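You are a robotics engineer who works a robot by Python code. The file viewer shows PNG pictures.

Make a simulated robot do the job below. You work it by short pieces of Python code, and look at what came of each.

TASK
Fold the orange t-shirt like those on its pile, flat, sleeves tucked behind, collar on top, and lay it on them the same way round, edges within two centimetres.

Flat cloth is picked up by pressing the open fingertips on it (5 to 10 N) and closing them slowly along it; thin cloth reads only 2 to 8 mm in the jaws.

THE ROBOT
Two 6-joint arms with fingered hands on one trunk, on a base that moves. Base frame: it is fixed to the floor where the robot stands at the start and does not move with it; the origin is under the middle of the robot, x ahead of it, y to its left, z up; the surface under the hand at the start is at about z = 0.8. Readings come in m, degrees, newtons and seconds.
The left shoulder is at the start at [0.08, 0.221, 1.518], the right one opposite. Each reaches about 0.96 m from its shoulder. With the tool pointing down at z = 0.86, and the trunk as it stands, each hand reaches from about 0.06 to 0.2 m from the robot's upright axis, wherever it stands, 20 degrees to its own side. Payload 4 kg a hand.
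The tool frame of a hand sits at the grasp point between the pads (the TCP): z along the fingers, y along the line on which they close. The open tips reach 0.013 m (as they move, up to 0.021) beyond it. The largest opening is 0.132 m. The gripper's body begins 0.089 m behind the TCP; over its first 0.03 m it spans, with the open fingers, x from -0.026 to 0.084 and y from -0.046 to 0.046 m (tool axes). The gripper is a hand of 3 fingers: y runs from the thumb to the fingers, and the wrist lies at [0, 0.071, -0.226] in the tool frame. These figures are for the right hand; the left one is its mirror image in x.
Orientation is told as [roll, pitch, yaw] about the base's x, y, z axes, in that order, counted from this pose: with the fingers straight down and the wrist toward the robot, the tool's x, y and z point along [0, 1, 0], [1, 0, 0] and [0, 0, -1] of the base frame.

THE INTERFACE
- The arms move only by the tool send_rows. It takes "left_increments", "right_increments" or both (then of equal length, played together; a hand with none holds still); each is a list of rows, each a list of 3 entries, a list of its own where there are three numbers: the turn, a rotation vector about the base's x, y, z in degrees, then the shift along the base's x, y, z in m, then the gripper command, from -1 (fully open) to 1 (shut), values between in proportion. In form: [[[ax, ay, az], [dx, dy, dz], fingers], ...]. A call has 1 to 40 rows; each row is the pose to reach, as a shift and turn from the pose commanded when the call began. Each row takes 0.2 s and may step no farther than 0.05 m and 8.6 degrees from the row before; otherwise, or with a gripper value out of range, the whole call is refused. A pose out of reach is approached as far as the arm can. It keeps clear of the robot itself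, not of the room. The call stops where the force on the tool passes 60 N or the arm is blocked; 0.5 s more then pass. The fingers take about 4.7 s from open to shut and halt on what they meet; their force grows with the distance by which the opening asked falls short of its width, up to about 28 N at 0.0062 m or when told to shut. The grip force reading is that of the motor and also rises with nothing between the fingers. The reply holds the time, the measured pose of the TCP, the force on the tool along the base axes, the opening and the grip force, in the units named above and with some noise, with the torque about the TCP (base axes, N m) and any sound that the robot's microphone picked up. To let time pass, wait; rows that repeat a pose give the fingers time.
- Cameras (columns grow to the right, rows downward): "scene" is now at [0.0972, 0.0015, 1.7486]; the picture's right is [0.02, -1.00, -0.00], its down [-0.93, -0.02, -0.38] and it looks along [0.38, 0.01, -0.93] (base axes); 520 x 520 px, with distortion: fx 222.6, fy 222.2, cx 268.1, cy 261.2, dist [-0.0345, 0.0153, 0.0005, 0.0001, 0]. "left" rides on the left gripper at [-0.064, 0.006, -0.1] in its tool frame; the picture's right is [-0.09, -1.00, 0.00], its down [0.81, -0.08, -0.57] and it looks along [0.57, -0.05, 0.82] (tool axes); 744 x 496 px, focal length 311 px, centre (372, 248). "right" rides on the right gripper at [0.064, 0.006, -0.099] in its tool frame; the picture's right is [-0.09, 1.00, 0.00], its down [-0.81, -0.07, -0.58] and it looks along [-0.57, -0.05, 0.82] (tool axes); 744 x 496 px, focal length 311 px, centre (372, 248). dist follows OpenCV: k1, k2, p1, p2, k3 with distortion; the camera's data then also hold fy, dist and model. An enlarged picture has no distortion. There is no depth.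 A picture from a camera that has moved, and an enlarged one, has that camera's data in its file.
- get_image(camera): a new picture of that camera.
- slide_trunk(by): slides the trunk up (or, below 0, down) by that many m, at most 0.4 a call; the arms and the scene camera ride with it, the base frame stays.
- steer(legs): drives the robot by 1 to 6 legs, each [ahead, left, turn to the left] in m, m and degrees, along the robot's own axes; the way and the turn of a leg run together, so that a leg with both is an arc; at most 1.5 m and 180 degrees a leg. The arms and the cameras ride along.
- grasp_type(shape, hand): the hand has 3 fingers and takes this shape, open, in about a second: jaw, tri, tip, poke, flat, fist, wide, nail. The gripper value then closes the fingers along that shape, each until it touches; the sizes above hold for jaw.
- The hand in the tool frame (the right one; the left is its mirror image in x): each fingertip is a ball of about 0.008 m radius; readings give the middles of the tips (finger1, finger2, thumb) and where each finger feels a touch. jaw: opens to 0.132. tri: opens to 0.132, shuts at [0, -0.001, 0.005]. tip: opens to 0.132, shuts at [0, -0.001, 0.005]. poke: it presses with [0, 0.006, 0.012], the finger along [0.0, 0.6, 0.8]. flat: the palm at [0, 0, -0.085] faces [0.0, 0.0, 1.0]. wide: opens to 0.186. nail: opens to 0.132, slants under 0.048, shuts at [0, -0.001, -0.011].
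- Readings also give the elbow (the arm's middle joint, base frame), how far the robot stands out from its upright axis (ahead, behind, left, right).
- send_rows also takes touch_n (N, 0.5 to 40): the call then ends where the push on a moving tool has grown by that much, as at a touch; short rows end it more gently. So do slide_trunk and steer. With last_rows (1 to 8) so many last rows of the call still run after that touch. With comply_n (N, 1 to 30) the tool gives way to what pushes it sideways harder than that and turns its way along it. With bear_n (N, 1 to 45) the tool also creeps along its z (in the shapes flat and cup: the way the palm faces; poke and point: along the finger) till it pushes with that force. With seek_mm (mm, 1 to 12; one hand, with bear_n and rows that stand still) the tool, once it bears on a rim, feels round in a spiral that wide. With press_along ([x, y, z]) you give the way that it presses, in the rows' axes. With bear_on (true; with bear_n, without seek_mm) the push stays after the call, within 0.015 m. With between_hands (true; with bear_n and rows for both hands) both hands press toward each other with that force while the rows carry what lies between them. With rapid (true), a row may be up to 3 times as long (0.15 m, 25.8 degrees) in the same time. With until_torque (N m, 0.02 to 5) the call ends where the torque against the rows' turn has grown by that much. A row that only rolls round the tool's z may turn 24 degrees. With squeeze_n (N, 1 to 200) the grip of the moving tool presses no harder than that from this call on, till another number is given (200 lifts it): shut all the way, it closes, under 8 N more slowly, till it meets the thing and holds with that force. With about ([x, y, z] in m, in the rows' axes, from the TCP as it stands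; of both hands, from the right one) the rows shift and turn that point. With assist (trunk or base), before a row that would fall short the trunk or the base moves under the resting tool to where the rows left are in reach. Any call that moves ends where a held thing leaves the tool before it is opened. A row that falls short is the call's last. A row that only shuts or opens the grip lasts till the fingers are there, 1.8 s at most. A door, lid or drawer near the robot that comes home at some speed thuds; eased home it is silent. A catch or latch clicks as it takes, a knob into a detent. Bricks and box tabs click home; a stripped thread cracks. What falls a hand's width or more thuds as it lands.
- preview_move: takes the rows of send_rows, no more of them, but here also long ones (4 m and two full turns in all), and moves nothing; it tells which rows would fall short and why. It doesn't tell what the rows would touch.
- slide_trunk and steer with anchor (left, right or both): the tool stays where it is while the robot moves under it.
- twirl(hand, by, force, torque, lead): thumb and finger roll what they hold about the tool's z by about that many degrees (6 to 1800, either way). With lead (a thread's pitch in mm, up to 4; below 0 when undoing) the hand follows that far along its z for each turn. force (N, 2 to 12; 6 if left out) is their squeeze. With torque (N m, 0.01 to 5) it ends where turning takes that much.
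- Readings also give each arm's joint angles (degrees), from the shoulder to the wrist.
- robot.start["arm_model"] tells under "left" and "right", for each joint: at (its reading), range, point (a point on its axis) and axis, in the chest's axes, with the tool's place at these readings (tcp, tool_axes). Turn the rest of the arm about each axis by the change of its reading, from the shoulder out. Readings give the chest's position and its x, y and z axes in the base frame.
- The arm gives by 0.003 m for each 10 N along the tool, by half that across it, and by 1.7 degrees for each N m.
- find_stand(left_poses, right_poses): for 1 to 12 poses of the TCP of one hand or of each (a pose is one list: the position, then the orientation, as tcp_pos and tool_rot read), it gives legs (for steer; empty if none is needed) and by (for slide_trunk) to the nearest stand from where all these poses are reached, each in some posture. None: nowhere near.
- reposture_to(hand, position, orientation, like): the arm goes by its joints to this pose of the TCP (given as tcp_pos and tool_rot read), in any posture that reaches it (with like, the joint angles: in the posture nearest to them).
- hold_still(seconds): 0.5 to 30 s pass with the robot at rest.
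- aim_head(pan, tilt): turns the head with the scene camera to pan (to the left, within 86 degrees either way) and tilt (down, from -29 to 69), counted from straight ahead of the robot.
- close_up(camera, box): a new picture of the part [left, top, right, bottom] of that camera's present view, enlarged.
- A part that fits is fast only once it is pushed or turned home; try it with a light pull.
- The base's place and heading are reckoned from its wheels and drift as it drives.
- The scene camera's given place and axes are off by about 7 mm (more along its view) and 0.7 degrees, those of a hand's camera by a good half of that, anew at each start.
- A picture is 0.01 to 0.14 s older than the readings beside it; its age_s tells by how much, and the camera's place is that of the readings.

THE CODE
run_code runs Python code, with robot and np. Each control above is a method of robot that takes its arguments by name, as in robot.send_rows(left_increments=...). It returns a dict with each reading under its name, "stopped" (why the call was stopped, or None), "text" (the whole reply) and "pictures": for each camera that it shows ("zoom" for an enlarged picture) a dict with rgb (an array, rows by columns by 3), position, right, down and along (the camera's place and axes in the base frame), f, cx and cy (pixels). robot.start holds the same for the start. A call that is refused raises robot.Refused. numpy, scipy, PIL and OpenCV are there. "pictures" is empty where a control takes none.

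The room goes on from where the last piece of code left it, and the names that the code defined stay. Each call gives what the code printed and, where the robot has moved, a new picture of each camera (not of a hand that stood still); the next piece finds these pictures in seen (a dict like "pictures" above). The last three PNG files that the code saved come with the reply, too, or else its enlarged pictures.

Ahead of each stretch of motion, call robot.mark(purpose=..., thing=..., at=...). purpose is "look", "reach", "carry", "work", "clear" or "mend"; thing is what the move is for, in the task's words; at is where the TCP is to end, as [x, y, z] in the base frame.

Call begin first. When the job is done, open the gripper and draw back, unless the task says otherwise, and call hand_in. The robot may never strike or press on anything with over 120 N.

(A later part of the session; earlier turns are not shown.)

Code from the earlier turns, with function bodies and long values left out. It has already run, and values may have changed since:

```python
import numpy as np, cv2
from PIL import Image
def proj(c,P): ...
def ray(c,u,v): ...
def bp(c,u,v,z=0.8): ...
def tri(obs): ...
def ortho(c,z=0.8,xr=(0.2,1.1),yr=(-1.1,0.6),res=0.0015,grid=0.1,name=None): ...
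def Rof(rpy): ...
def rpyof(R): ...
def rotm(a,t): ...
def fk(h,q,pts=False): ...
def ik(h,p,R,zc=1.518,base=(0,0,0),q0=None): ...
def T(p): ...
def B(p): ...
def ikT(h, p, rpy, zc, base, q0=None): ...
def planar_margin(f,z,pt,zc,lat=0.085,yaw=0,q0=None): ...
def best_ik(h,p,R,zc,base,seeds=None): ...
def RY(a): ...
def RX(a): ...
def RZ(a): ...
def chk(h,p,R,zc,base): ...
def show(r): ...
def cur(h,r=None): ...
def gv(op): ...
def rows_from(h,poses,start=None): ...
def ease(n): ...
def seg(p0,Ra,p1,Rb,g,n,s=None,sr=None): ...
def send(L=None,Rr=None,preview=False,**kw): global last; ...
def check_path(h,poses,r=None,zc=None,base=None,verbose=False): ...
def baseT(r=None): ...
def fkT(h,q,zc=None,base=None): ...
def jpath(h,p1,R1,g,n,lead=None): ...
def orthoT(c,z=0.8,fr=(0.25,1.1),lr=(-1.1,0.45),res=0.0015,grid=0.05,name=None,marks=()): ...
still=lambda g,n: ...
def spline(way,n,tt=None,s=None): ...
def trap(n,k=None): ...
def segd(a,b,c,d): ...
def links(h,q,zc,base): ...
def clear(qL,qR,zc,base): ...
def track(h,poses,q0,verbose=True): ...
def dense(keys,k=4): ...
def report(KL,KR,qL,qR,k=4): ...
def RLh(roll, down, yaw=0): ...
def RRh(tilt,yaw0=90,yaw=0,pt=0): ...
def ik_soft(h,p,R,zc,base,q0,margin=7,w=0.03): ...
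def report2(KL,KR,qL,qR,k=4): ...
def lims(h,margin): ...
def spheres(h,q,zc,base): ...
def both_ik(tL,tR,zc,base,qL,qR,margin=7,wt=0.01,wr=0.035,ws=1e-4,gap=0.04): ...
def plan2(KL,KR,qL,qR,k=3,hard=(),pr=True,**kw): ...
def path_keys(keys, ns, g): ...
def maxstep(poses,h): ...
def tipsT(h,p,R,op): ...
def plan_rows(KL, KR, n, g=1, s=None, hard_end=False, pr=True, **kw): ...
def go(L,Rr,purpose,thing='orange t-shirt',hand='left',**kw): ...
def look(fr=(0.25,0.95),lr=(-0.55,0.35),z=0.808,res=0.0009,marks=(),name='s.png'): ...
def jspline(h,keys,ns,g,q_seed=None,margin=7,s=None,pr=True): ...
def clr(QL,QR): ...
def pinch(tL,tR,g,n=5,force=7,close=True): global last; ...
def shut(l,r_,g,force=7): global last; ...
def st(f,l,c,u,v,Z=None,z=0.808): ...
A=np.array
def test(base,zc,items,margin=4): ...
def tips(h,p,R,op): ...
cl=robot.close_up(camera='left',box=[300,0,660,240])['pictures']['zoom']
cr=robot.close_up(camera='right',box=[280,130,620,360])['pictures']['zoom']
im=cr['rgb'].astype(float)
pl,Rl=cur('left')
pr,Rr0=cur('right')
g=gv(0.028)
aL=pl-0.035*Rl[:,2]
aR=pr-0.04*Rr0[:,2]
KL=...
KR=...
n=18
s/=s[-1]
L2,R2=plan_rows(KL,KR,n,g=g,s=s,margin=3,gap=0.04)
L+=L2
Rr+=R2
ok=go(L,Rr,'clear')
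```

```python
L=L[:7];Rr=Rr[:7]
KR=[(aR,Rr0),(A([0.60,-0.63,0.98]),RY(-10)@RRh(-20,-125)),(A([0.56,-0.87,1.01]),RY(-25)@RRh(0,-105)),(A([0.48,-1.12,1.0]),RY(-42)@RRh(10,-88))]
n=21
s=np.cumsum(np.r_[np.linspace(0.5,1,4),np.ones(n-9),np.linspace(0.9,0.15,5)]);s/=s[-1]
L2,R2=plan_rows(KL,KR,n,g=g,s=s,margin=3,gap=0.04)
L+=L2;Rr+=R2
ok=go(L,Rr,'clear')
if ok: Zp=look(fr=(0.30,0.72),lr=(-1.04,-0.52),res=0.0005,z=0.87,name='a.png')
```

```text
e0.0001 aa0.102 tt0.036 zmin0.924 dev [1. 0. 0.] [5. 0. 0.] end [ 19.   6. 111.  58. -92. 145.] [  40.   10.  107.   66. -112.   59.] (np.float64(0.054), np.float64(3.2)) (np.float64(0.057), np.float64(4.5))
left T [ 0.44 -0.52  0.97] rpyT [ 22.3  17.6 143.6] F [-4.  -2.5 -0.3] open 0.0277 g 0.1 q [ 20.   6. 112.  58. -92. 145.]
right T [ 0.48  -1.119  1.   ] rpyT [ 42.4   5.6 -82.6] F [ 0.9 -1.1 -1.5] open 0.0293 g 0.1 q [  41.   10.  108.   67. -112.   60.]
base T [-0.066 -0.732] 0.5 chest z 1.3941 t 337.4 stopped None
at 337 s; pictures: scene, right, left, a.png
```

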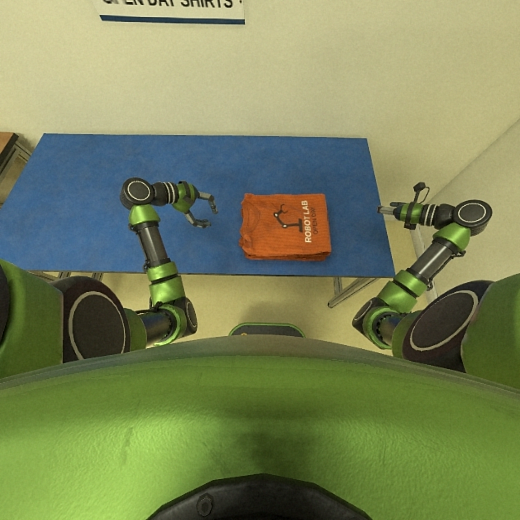

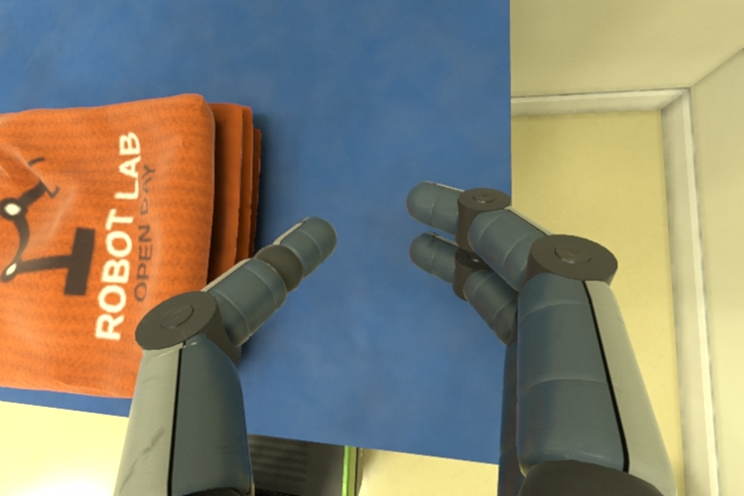

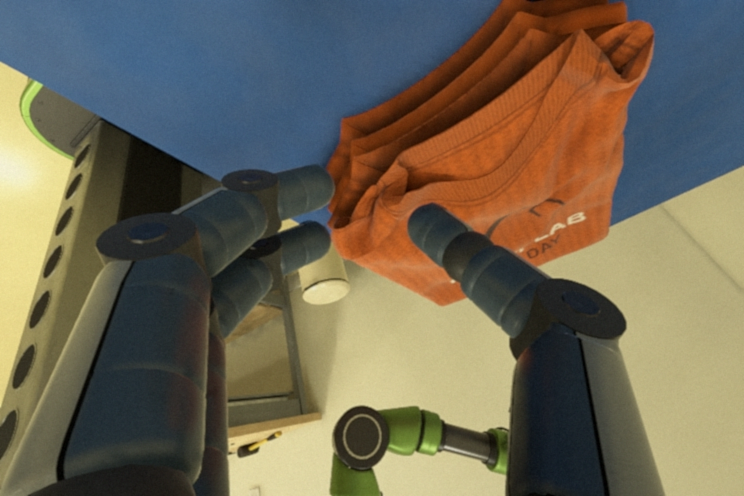

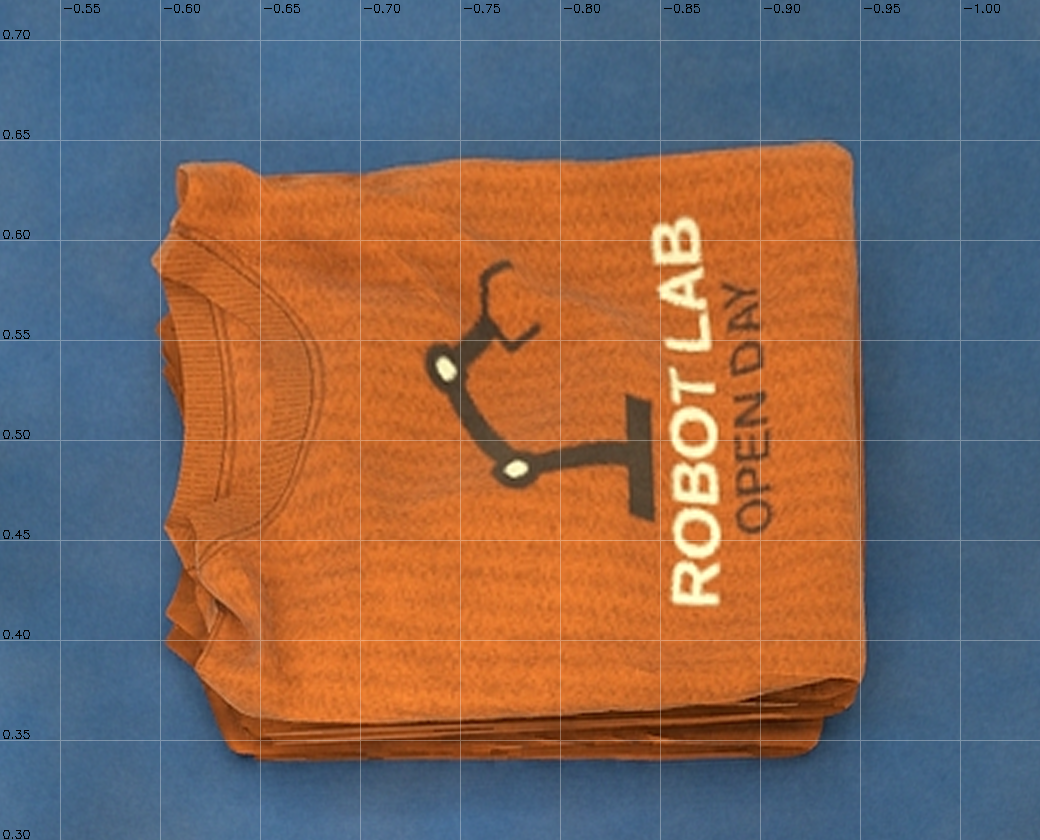

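```python
cl=robot.close_up(camera='left',box=[300,0,680,320])['pictures']['zoom']
im=cl['rgb'].astype(float);Image.fromarray(np.clip(255*(im/255)**0.75,0,255).astype(np.uint8)).save('a.png')
cr=robot.close_up(camera='right',box=[0,80,300,400])['pictures']['zoom'];Image.fromarray(cr['rgb']).save('b.png')
Zs=look(fr=(0.32,0.67),lr=(-0.98,-0.57),res=0.0004,z=0.87,name='c.png')
R_=seen['right'];L_=seen['left']
def S(f,l,c,u,v): return st(f,l,c,u,v,Z=Zp,z=0.87)
print('dot1',S(0.536,-0.742,R_,12,209));print('dot2',S(0.486,-0.777,R_,10,270))
print('bar far',S(0.521,-0.845,R_,95,229),'bar near',S(0.46,-0.847,R_,85,296))
print('B',S(0.611,-0.867,R_,138,132),'R',S(0.418,-0.878,R_,119,339))
print('fold far corner',S(0.648,-0.94,R_,203,96))
print('neck near',S(0.456,-0.602,L_,400,157),'far',S(0.59,-0.596,L_,582,31))
print('far corner',S(0.638,-0.61,L_,650,24))
print('pile neck near',S(0.411,-0.603,L_,352,152),'far',S(0.556,-0.598,L_,530,28))
print('bump',S(0.413,-0.63,L_,395,178),'near corner',S(0.386,-0.618,L_,333,232))
```

```text
dot1 (array([ 0.514, -0.748,  0.882]), [array([0.3, 1.5]), array([-1.3, -1.7])])
dot2 (array([ 0.456, -0.782,  0.896]), [array([0.4, 1.5]), array([-1.4, -1.6])])
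bar far (array([ 0.497, -0.849,  0.885]), [array([0.4, 1.7]), array([-1.4, -2. ])]) bar near (array([ 0.438, -0.851,  0.885]), [array([0.4, 1.2]), array([-1. , -1.4])])
B (array([ 0.591, -0.872,  0.878]), [array([0.1, 1.5]), array([-1. , -1.9])]) R (array([ 0.402, -0.883,  0.877]), [array([0.2, 0.4]), array([-0.4, -0.5])])
fold far corner (array([ 0.62 , -0.941,  0.886]), [array([0. , 2.3]), array([-1.3, -3.2])])
neck near (array([ 0.449, -0.606,  0.861]), [array([-0.1,  0.1]), array([ 0.2, -0. ])]) far (array([ 0.582, -0.601,  0.863]), [array([-0.1,  0.6]), array([ 1.4, -0.3])])
far corner (array([ 0.618, -0.617,  0.875]), [array([0.1, 2.7]), array([ 6.9, -1.5])])
pile neck near (array([ 0.416, -0.602,  0.833]), [array([-1. ,  1.2]), array([2.1, 0.2])]) far (array([ 0.565, -0.598,  0.838]), [array([-0.3,  1.3]), array([ 2.7, -0.4])])
bump (array([ 0.424, -0.636,  0.843]), [array([ 4.1, -7.1]), array([-10.4,  -0.6])]) near corner (array([ 0.368, -0.624,  0.877]), [array([-1.5,  1.7]), array([2.8, 0.2])])
at 337 s; pictures: a.png, b.png, c.png
```

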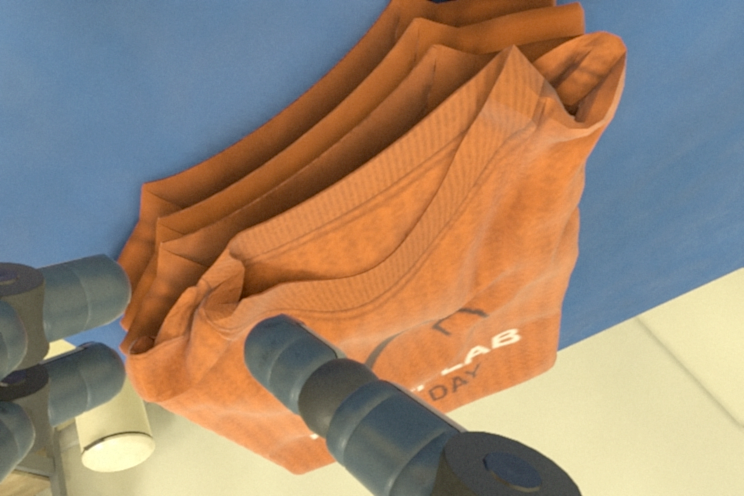

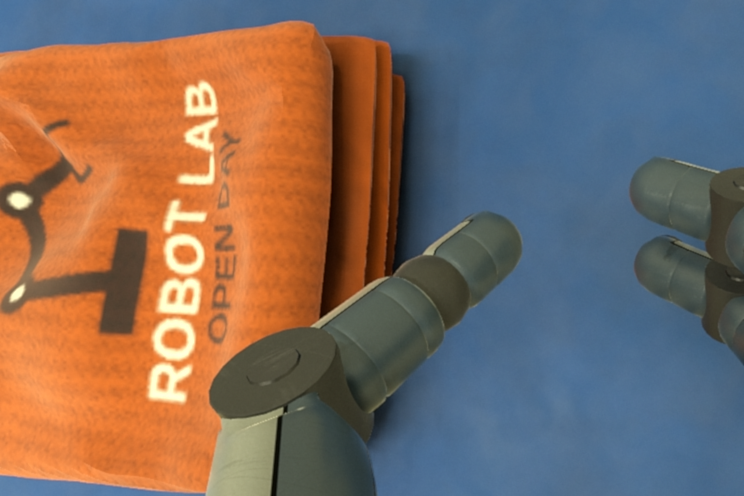

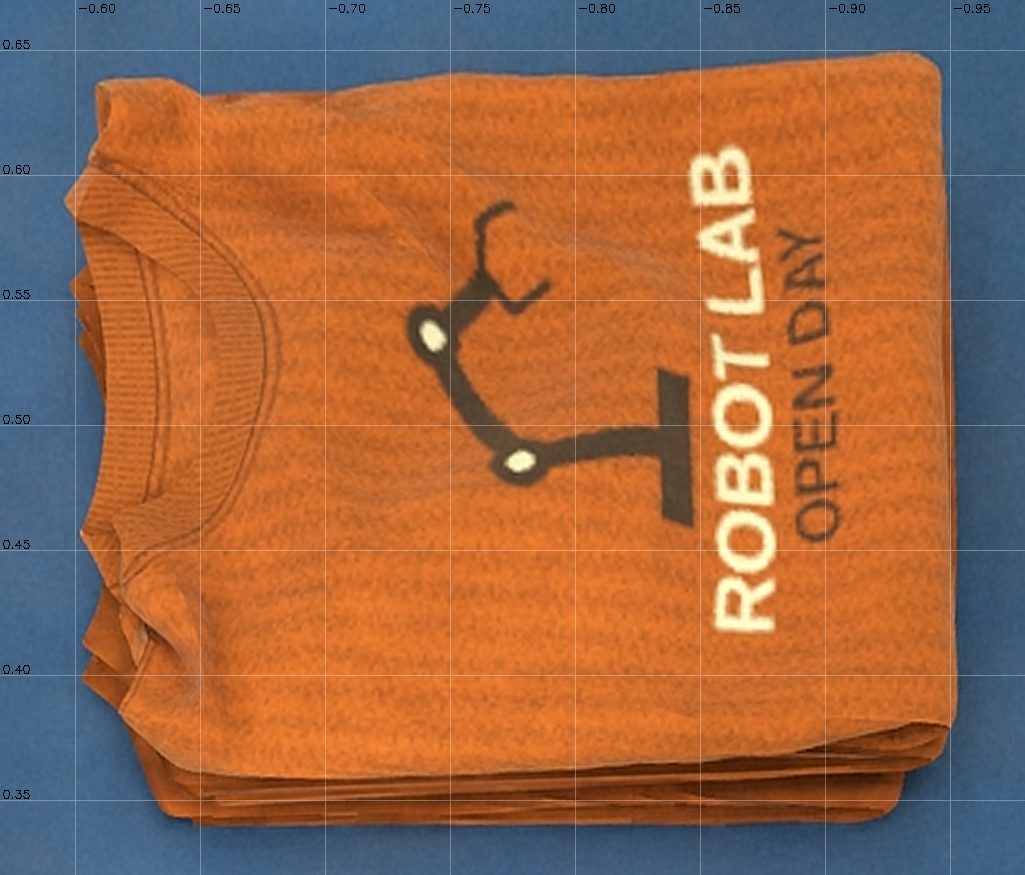

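```python
from scipy import ndimage as ni
def samp(c,P):
    uv=proj(c,P.reshape(-1,3)).reshape(P.shape[:2]+(2,)).astype(np.float32)
    g_=cv2.cvtColor(c['rgb'],cv2.COLOR_RGB2GRAY).astype(np.float32)
    h,w=g_.shape;ok=(uv[...,0]>1)&(uv[...,0]<w-2)&(uv[...,1]>1)&(uv[...,1]<h-2)
    return cv2.remap(g_,uv[...,0],uv[...,1],cv2.INTER_CUBIC),ok
def heightmap(cS,cH,fr=(0.34,0.64),lr=(-0.97,-0.59),res=0.001,zs=np.arange(0.845,0.915,0.0015),bias=(0.012,0.004),sig=7):
    cS=dict(cS);cS['position']=np.array(cS['position'])-B([bias[0],bias[1],0])
    F,Lg=np.meshgrid(np.arange(fr[1],fr[0],-res),np.arange(lr[1],lr[0],-res),indexing='ij')
    M=np.array([B([1,0,0]),B([0,1,0]),B([0,0,1])]);C=[];OK=[]
    for z in zs:
        P=np.stack([F,Lg,np.full_like(F,z)],-1)@M
        a,oa=samp(cS,P);b,ob=samp(cH,P)
        a=np.log(a.clip(5));b=np.log(b.clip(5))
        a=ni.gaussian_filter(a,1)-ni.gaussian_filter(a,4);b=ni.gaussian_filter(b,1.3)-ni.gaussian_filter(b,4)
        G=lambda x:ni.gaussian_filter(x,sig)
        C.append(G(a*b)/np.sqrt(G(a*a)*G(b*b)+1e-12)*(oa&ob))
    C=np.array(C);return F,Lg,zs[C.argmax(0)],C.max(0)
Zs=robot.close_up(camera='scene',box=[236,180,336,270])['pictures']['zoom']
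F,Lg,H,Q=heightmap(Zs,cr)
np.set_printoptions(linewidth=200)
print('l   ',(Lg[0,130::15]*1000).round().astype(int))
for i in range(15,300,15):
    print('%.3f'%F[i,0],' '.join(('%4d'%round((h-0.85)*1000) if q>0.45 else '   .') for h,q in zip(H[i,130::15],Q[i,130::15])))
print(T(cr['position']).round(3))
for nm,uv,z in (('my fold far',(333,80),0.872),('my fold mid',(328,240),0.872),('pile top far',(377,60),0.85),('pile top mid',(370,240),0.85),('2nd',(388,240),0.83),('3rd',(398,240),0.81)):
    print(nm,T(bp(cr,*uv,z)).round(3))
```

```text
l    [-720 -735 -750 -765 -780 -795 -810 -825 -840 -855 -870 -885 -900 -915 -930 -945 -960]
0.625    .    .    .    .    .    .    .    .    .    .    .    .    .    .    .    .   -1
0.610    .    .    .    .    .    .    .    .    .    .    .    .    .    .    .    .   -2
0.595    .   20    .    .   50   56   58   59   61    .    .    .    .    .    .   25   -4
0.580    .   20    .    .   50   59   62   64   64   64    .    .    .    .    .   25   -4
0.565    .   20    .    .    .    .   37   41    .   53    .    .    .    .    .   23   23
0.550    .    .    .    .    .    .    .    .    .   43    .    .    .    .   22   22   22
0.535    .    .    .    .   53    .    .   19    .   28    .    .    .    .   20   20   22
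0.520    .    .    .    .    .   35    .    .    .   29   31    .    .    .   22   19   20
0.505    .    .    .   26    .    .    .    .   38   31   31    .    .    .    .   19   20
0.490    .    .    .   28    .    .    .   38   38    .   29    .    .    .    .   19   20
0.475    .    .    .    .    .    .   49   49   31   29   28    .    .    .    .   19   20
0.460    .    .    .    .    .    .   50   50   40    .    .   26    .    .   20   20   20
0.445    .    .    .    .    .    .   50   40   40    .   29   26    .    .    .    .    .
0.430    .    .    .   11    .   31   10   41   40   29   28   26    .    .    .    .   10
0.415    .    .    .   10    .   28   26    .    .   26   26   26    .    .    .    .    .
0.400    .    .    .    7    7    5   23   22    .   28   26   26    .    .    .   37   56
0.385    .    .    .    .    7    7   35   35   34   28   28    .    .    .    .   37   56
0.370    .    .    .    .   20   22   34   34    .   29   29   29   32   35   37   37    .
0.355    .    .    .    .    .   34   34   34   31   31   29   29   16   14    .    .    .
[ 0.463 -1.139  1.115]
my fold far [ 0.591 -0.948  0.872]
my fold mid [ 0.496 -0.957  0.872]
pile top far [ 0.615 -0.96   0.85 ]
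pile top mid [ 0.5   -0.968  0.85 ]
2nd [ 0.503 -0.968  0.83 ]
3rd [ 0.506 -0.963  0.81 ]
at 337 s; pictures: 462_zoom.png
```

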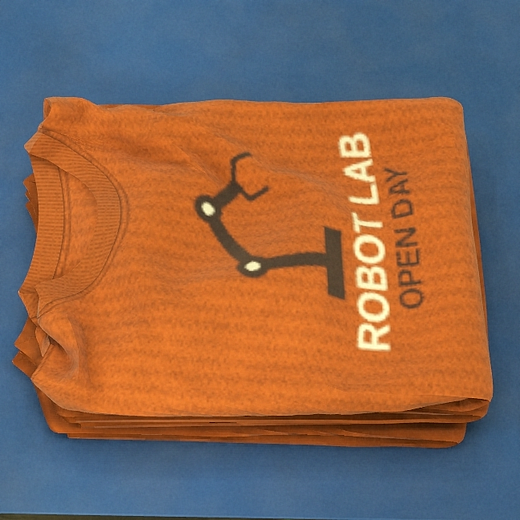

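```python
pl,Rl=cur('left')
g=gv(0.04)
Rp=RRh(0,92)
L=path_keys([(pl,Rl),(A([0.45,-0.66,0.965]),RRh(-14,115)),(A([0.453,-0.765,0.94]),RRh(-3,96)),(A([0.453,-0.782,0.905]),Rp)],[5,5,4],g)
print(check_path('left',L))
ok=go(L,None,'reach')
if ok:
    robot.mark(purpose='work',thing='orange t-shirt',at=B([0.453,-0.782,0.885]).tolist())
    last=robot.send_rows(left_increments=[[[0,0,0],[0,0,-0.005*(i+1)],g] for i in range(7)],touch_n=7);show(last)
```

```text
(np.float64(5.958501540904646e-09), np.float64(22.736054984162735))
left T [ 0.453 -0.782  0.905] rpyT [-0.1  0.1 92.1] F [-2.3 -1.   0.3] open 0.0394 g 0.0 q [-25.  17.  93.  35. -90. 123.]
right T [ 0.48  -1.12   0.999] rpyT [ 42.4   5.6 -82.6] F [ 0.7 -1.  -1.5] open 0.0293 g 0.0 q [  41.   10.  108.   67. -112.   60.]
base T [-0.066 -0.732] 0.5 chest z 1.3941 t 341.5 stopped None
left T [ 0.454 -0.782  0.888] rpyT [-0.1  0.2 92.1] F [-2.9 -0.8  3.9] open 0.039 g 0.0 q [-25.  17.  91.  35. -87. 121.]
right T [ 0.481 -1.12   0.999] rpyT [ 42.4   5.6 -82.6] F [ 0.8 -0.3 -1.1] open 0.0293 g 0.0 q [  41.   10.  108.   67. -112.   60.]
base T [-0.066 -0.732] 0.5 chest z 1.394 t 343.3 stopped stopped in row 7 (left hand): the force on the tool changed by as much as was asked; the commanded pose now lies on the row's line, as far along as the tool got
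at 343 s; pictures: scene, left
```

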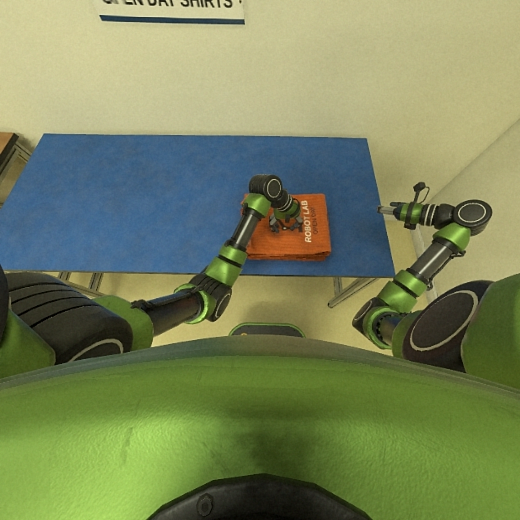

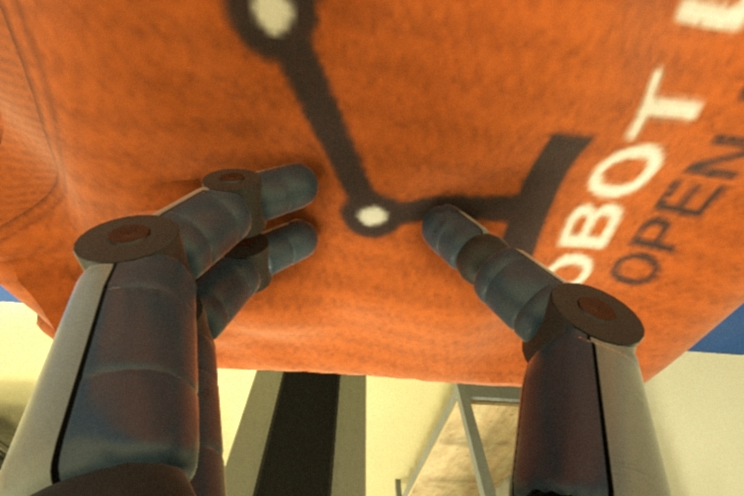

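```python
pl,Rl=cur('left')
keys=[(pl,Rl),(pl+A([0,0,0.045]),Rl),(A([0.44,-0.66,0.985]),RY(-10)@RRh(-10,100)),(A([0.42,-0.40,1.0]),RY(-30)@RRh(-15,115))]
n=[4,5,10]
gs=np.r_[np.full(4,g),np.linspace(g,-1,15)]
L=path_keys(keys,n,gs)
print(check_path('left',L),maxstep(L,'left'))
ok=go(L,None,'clear')
Zp=look(fr=(0.30,0.72),lr=(-1.04,-0.52),res=0.0005,z=0.87,name='a.png')
cr=robot.close_up(camera='right',box=[0,80,300,400])['pictures']['zoom'];Image.fromarray(cr['rgb']).save('b.png')
```

```text
(np.float64(8.875203914586742e-09), np.float64(10.657027628820074)) (np.float64(0.034), np.float64(3.1))
left T [ 0.42  -0.4    0.998] rpyT [-23.1  24.2 105.8] F [-4.8 -2.7 -0.6] open 0.1318 g 0.0 q [  39.    2.  118.   72. -104.   94.]
right T [ 0.48  -1.119  1.   ] rpyT [ 42.4   5.5 -82.6] F [ 0.5 -0.2 -1.4] open 0.0293 g 0.0 q [  41.   10.  108.   67. -112.   60.]
base T [-0.066 -0.732] 0.5 chest z 1.3941 t 348.5 stopped None
at 349 s; pictures: scene, left, a.png, b.png
```

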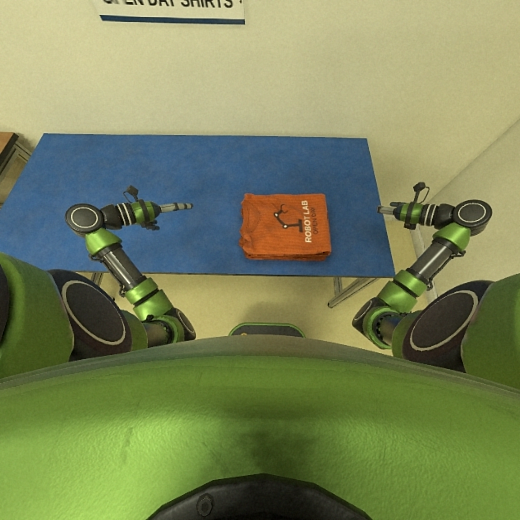

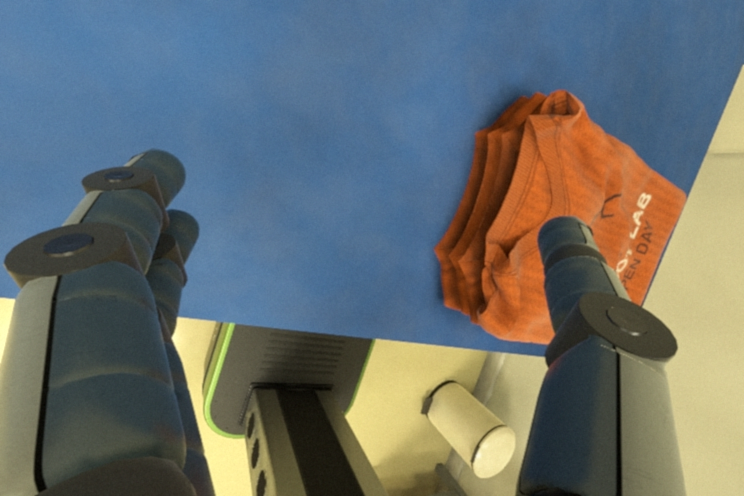

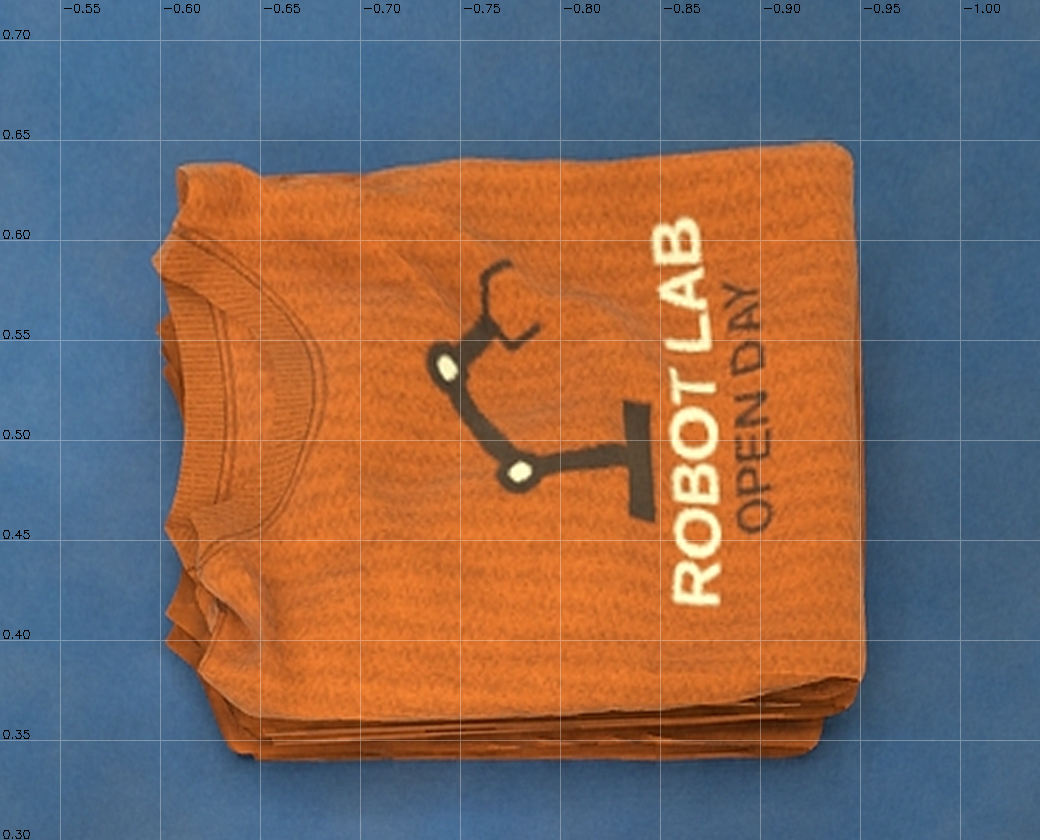

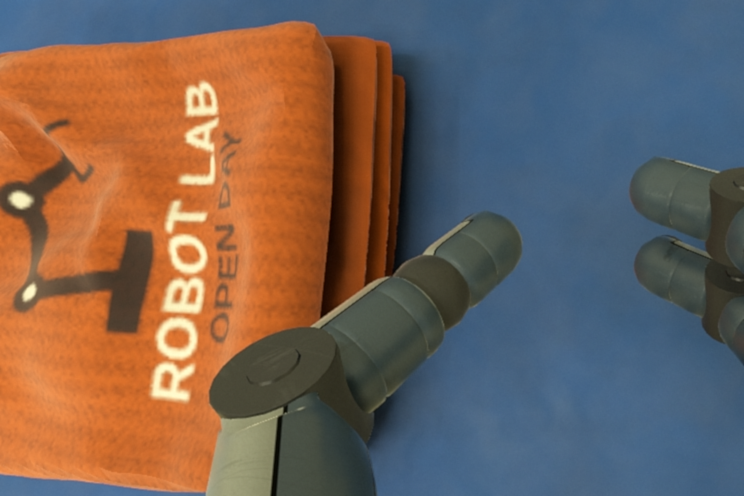

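```python
def S(f,l,c,u,v): return st(f,l,c,u,v,Z=Zp,z=0.87)
print('dot1',S(0.536,-0.743,cr,20,200));print('dot2',S(0.484,-0.780,cr,29,292))
print('bar',S(0.518,-0.845,cr,153,232),S(0.46,-0.847,cr,137,332))
print('claw',S(0.589,-0.775,cr,68,122),S(0.557,-0.789,cr,92,166))
Zs=robot.close_up(camera='scene',box=[238,215,336,275])['pictures']['zoom']
im=Zs['rgb'];Image.fromarray(im).resize((im.shape[1]*2,im.shape[0]*2),Image.LANCZOS).save('a.png')
cl=robot.close_up(camera='left',box=[420,70,720,360])['pictures']['zoom']
im=cl['rgb'].astype(float);Image.fromarray(np.clip(255*(im/255)**0.8,0,255).astype(np.uint8)).save('b.png')
```

```text
dot1 (array([ 0.514, -0.749,  0.882]), [array([0.3, 1.5]), array([-2.1, -2.6])])
dot2 (array([ 0.458, -0.785,  0.892]), [array([0.3, 1. ]), array([-1.3, -1.6])])
bar (array([ 0.497, -0.85 ,  0.881]), [array([0.4, 1.3]), array([-1.6, -2.3])]) (array([ 0.439, -0.851,  0.883]), [array([0.5, 1.1]), array([-1.5, -1.9])])
claw (array([ 0.563, -0.78 ,  0.886]), [array([0.2, 1.9]), array([-2.4, -3.4])]) (array([ 0.537, -0.795,  0.879]), [array([0.3, 1.4]), array([-1.8, -2.5])])
at 349 s; pictures: a.png, b.png
```

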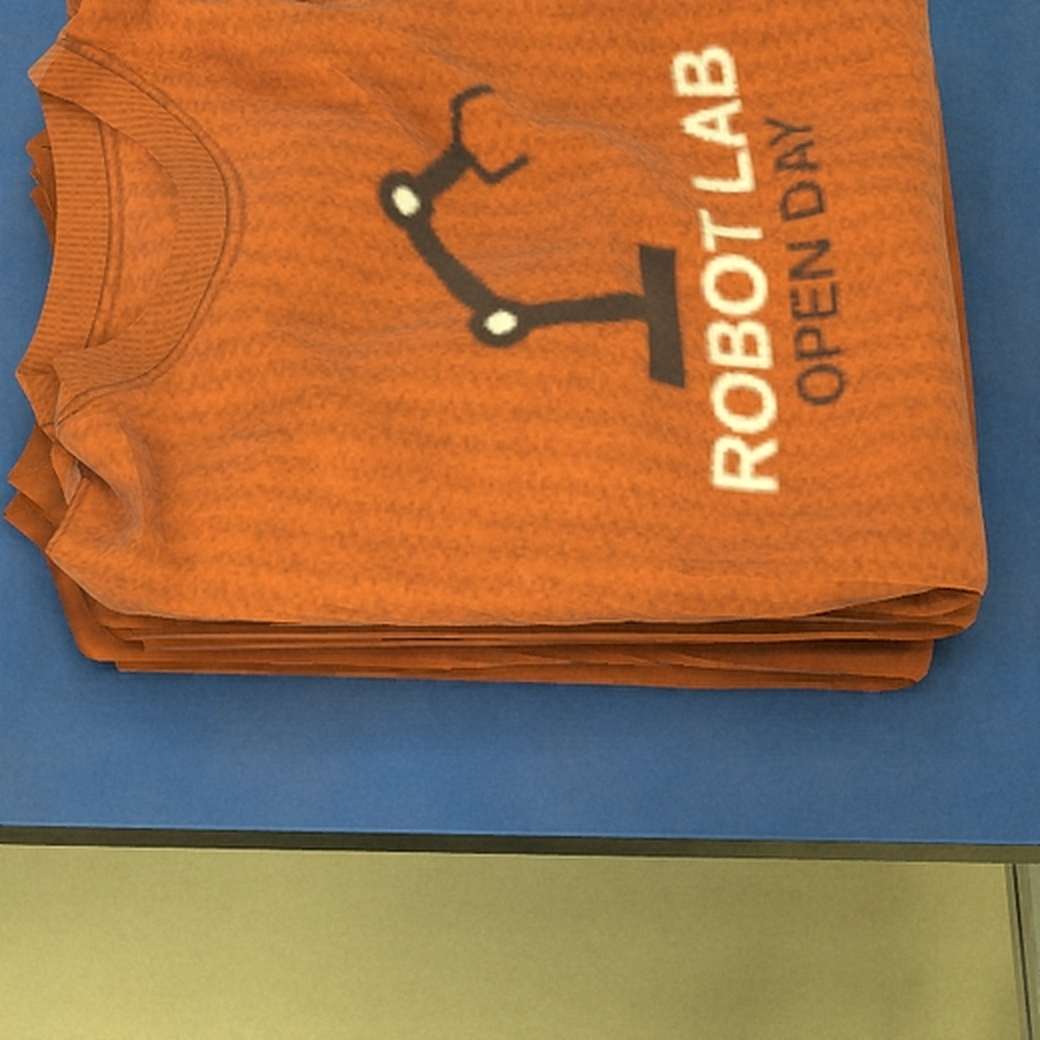

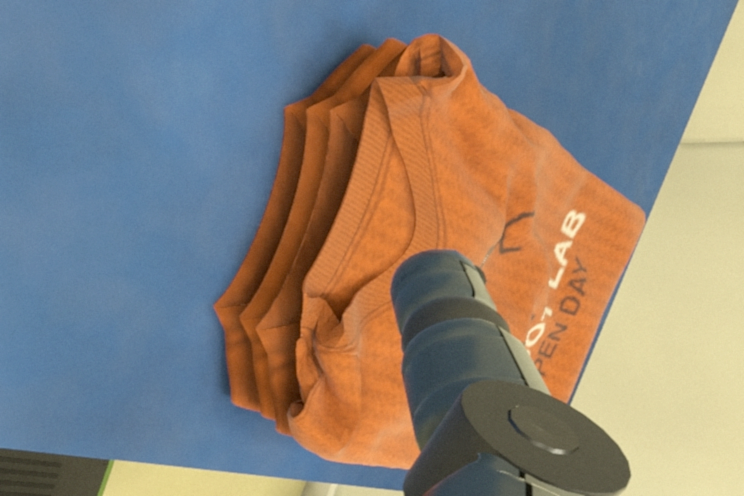

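```python
pr,Rr0=cur('right')
n=10
Rr=seg(pr,Rr0,A([0.44,-1.15,1.005]),RY(-48)@RRh(12,-95),0,n)
Rr=[(p,R,x) for (p,R,_),x in zip(Rr,np.linspace(gv(0.029),-1,n+1)[1:])]
print(check_path('right',Rr))
ok=go(None,Rr,'clear',hand='right')
Zp=look(fr=(0.30,0.72),lr=(-1.04,-0.52),res=0.0005,z=0.87,name='a.png')
```

```text
(np.float64(4.45679560251714e-08), np.float64(1.1431273588617756))
left T [ 0.42  -0.4    0.998] rpyT [-23.1  24.2 105.8] F [-4.9 -2.7 -0.5] open 0.1318 g 0.0 q [  39.    2.  118.   72. -104.   94.]
right T [ 0.44  -1.15   1.005] rpyT [ 48.1  11.8 -84.2] F [ 1.1 -0.9 -1.5] open 0.1314 g 0.2 q [  50.    8.  108.   76. -114.   57.]
base T [-0.066 -0.732] 0.5 chest z 1.3941 t 351.0 stopped None
at 351 s; pictures: scene, right, a.png
```

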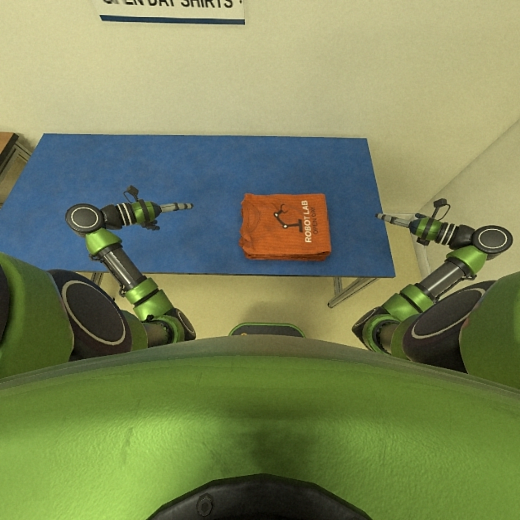

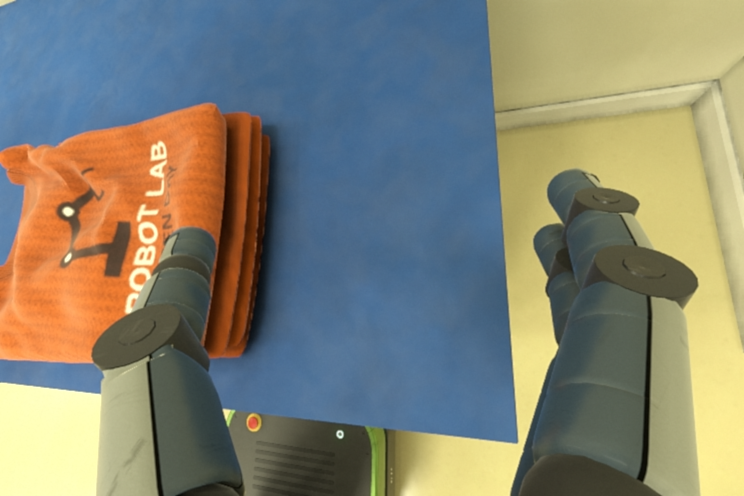

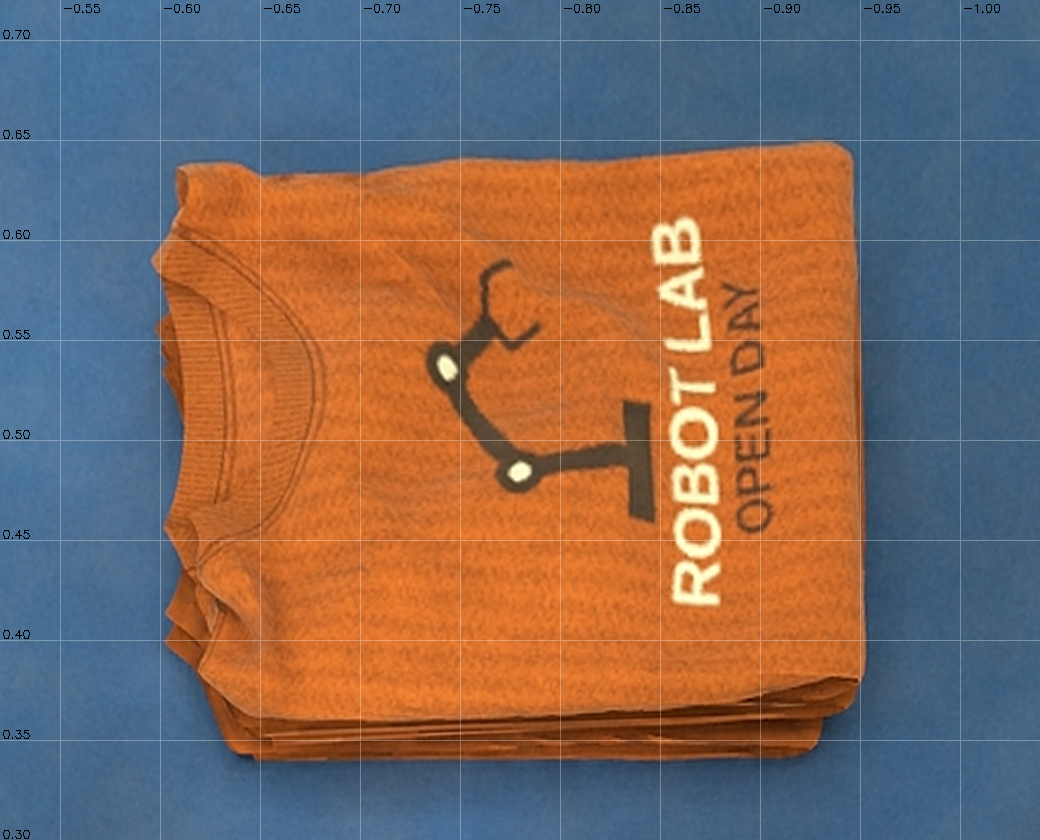

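Request:
hand_in()

```text
Handed in.
```

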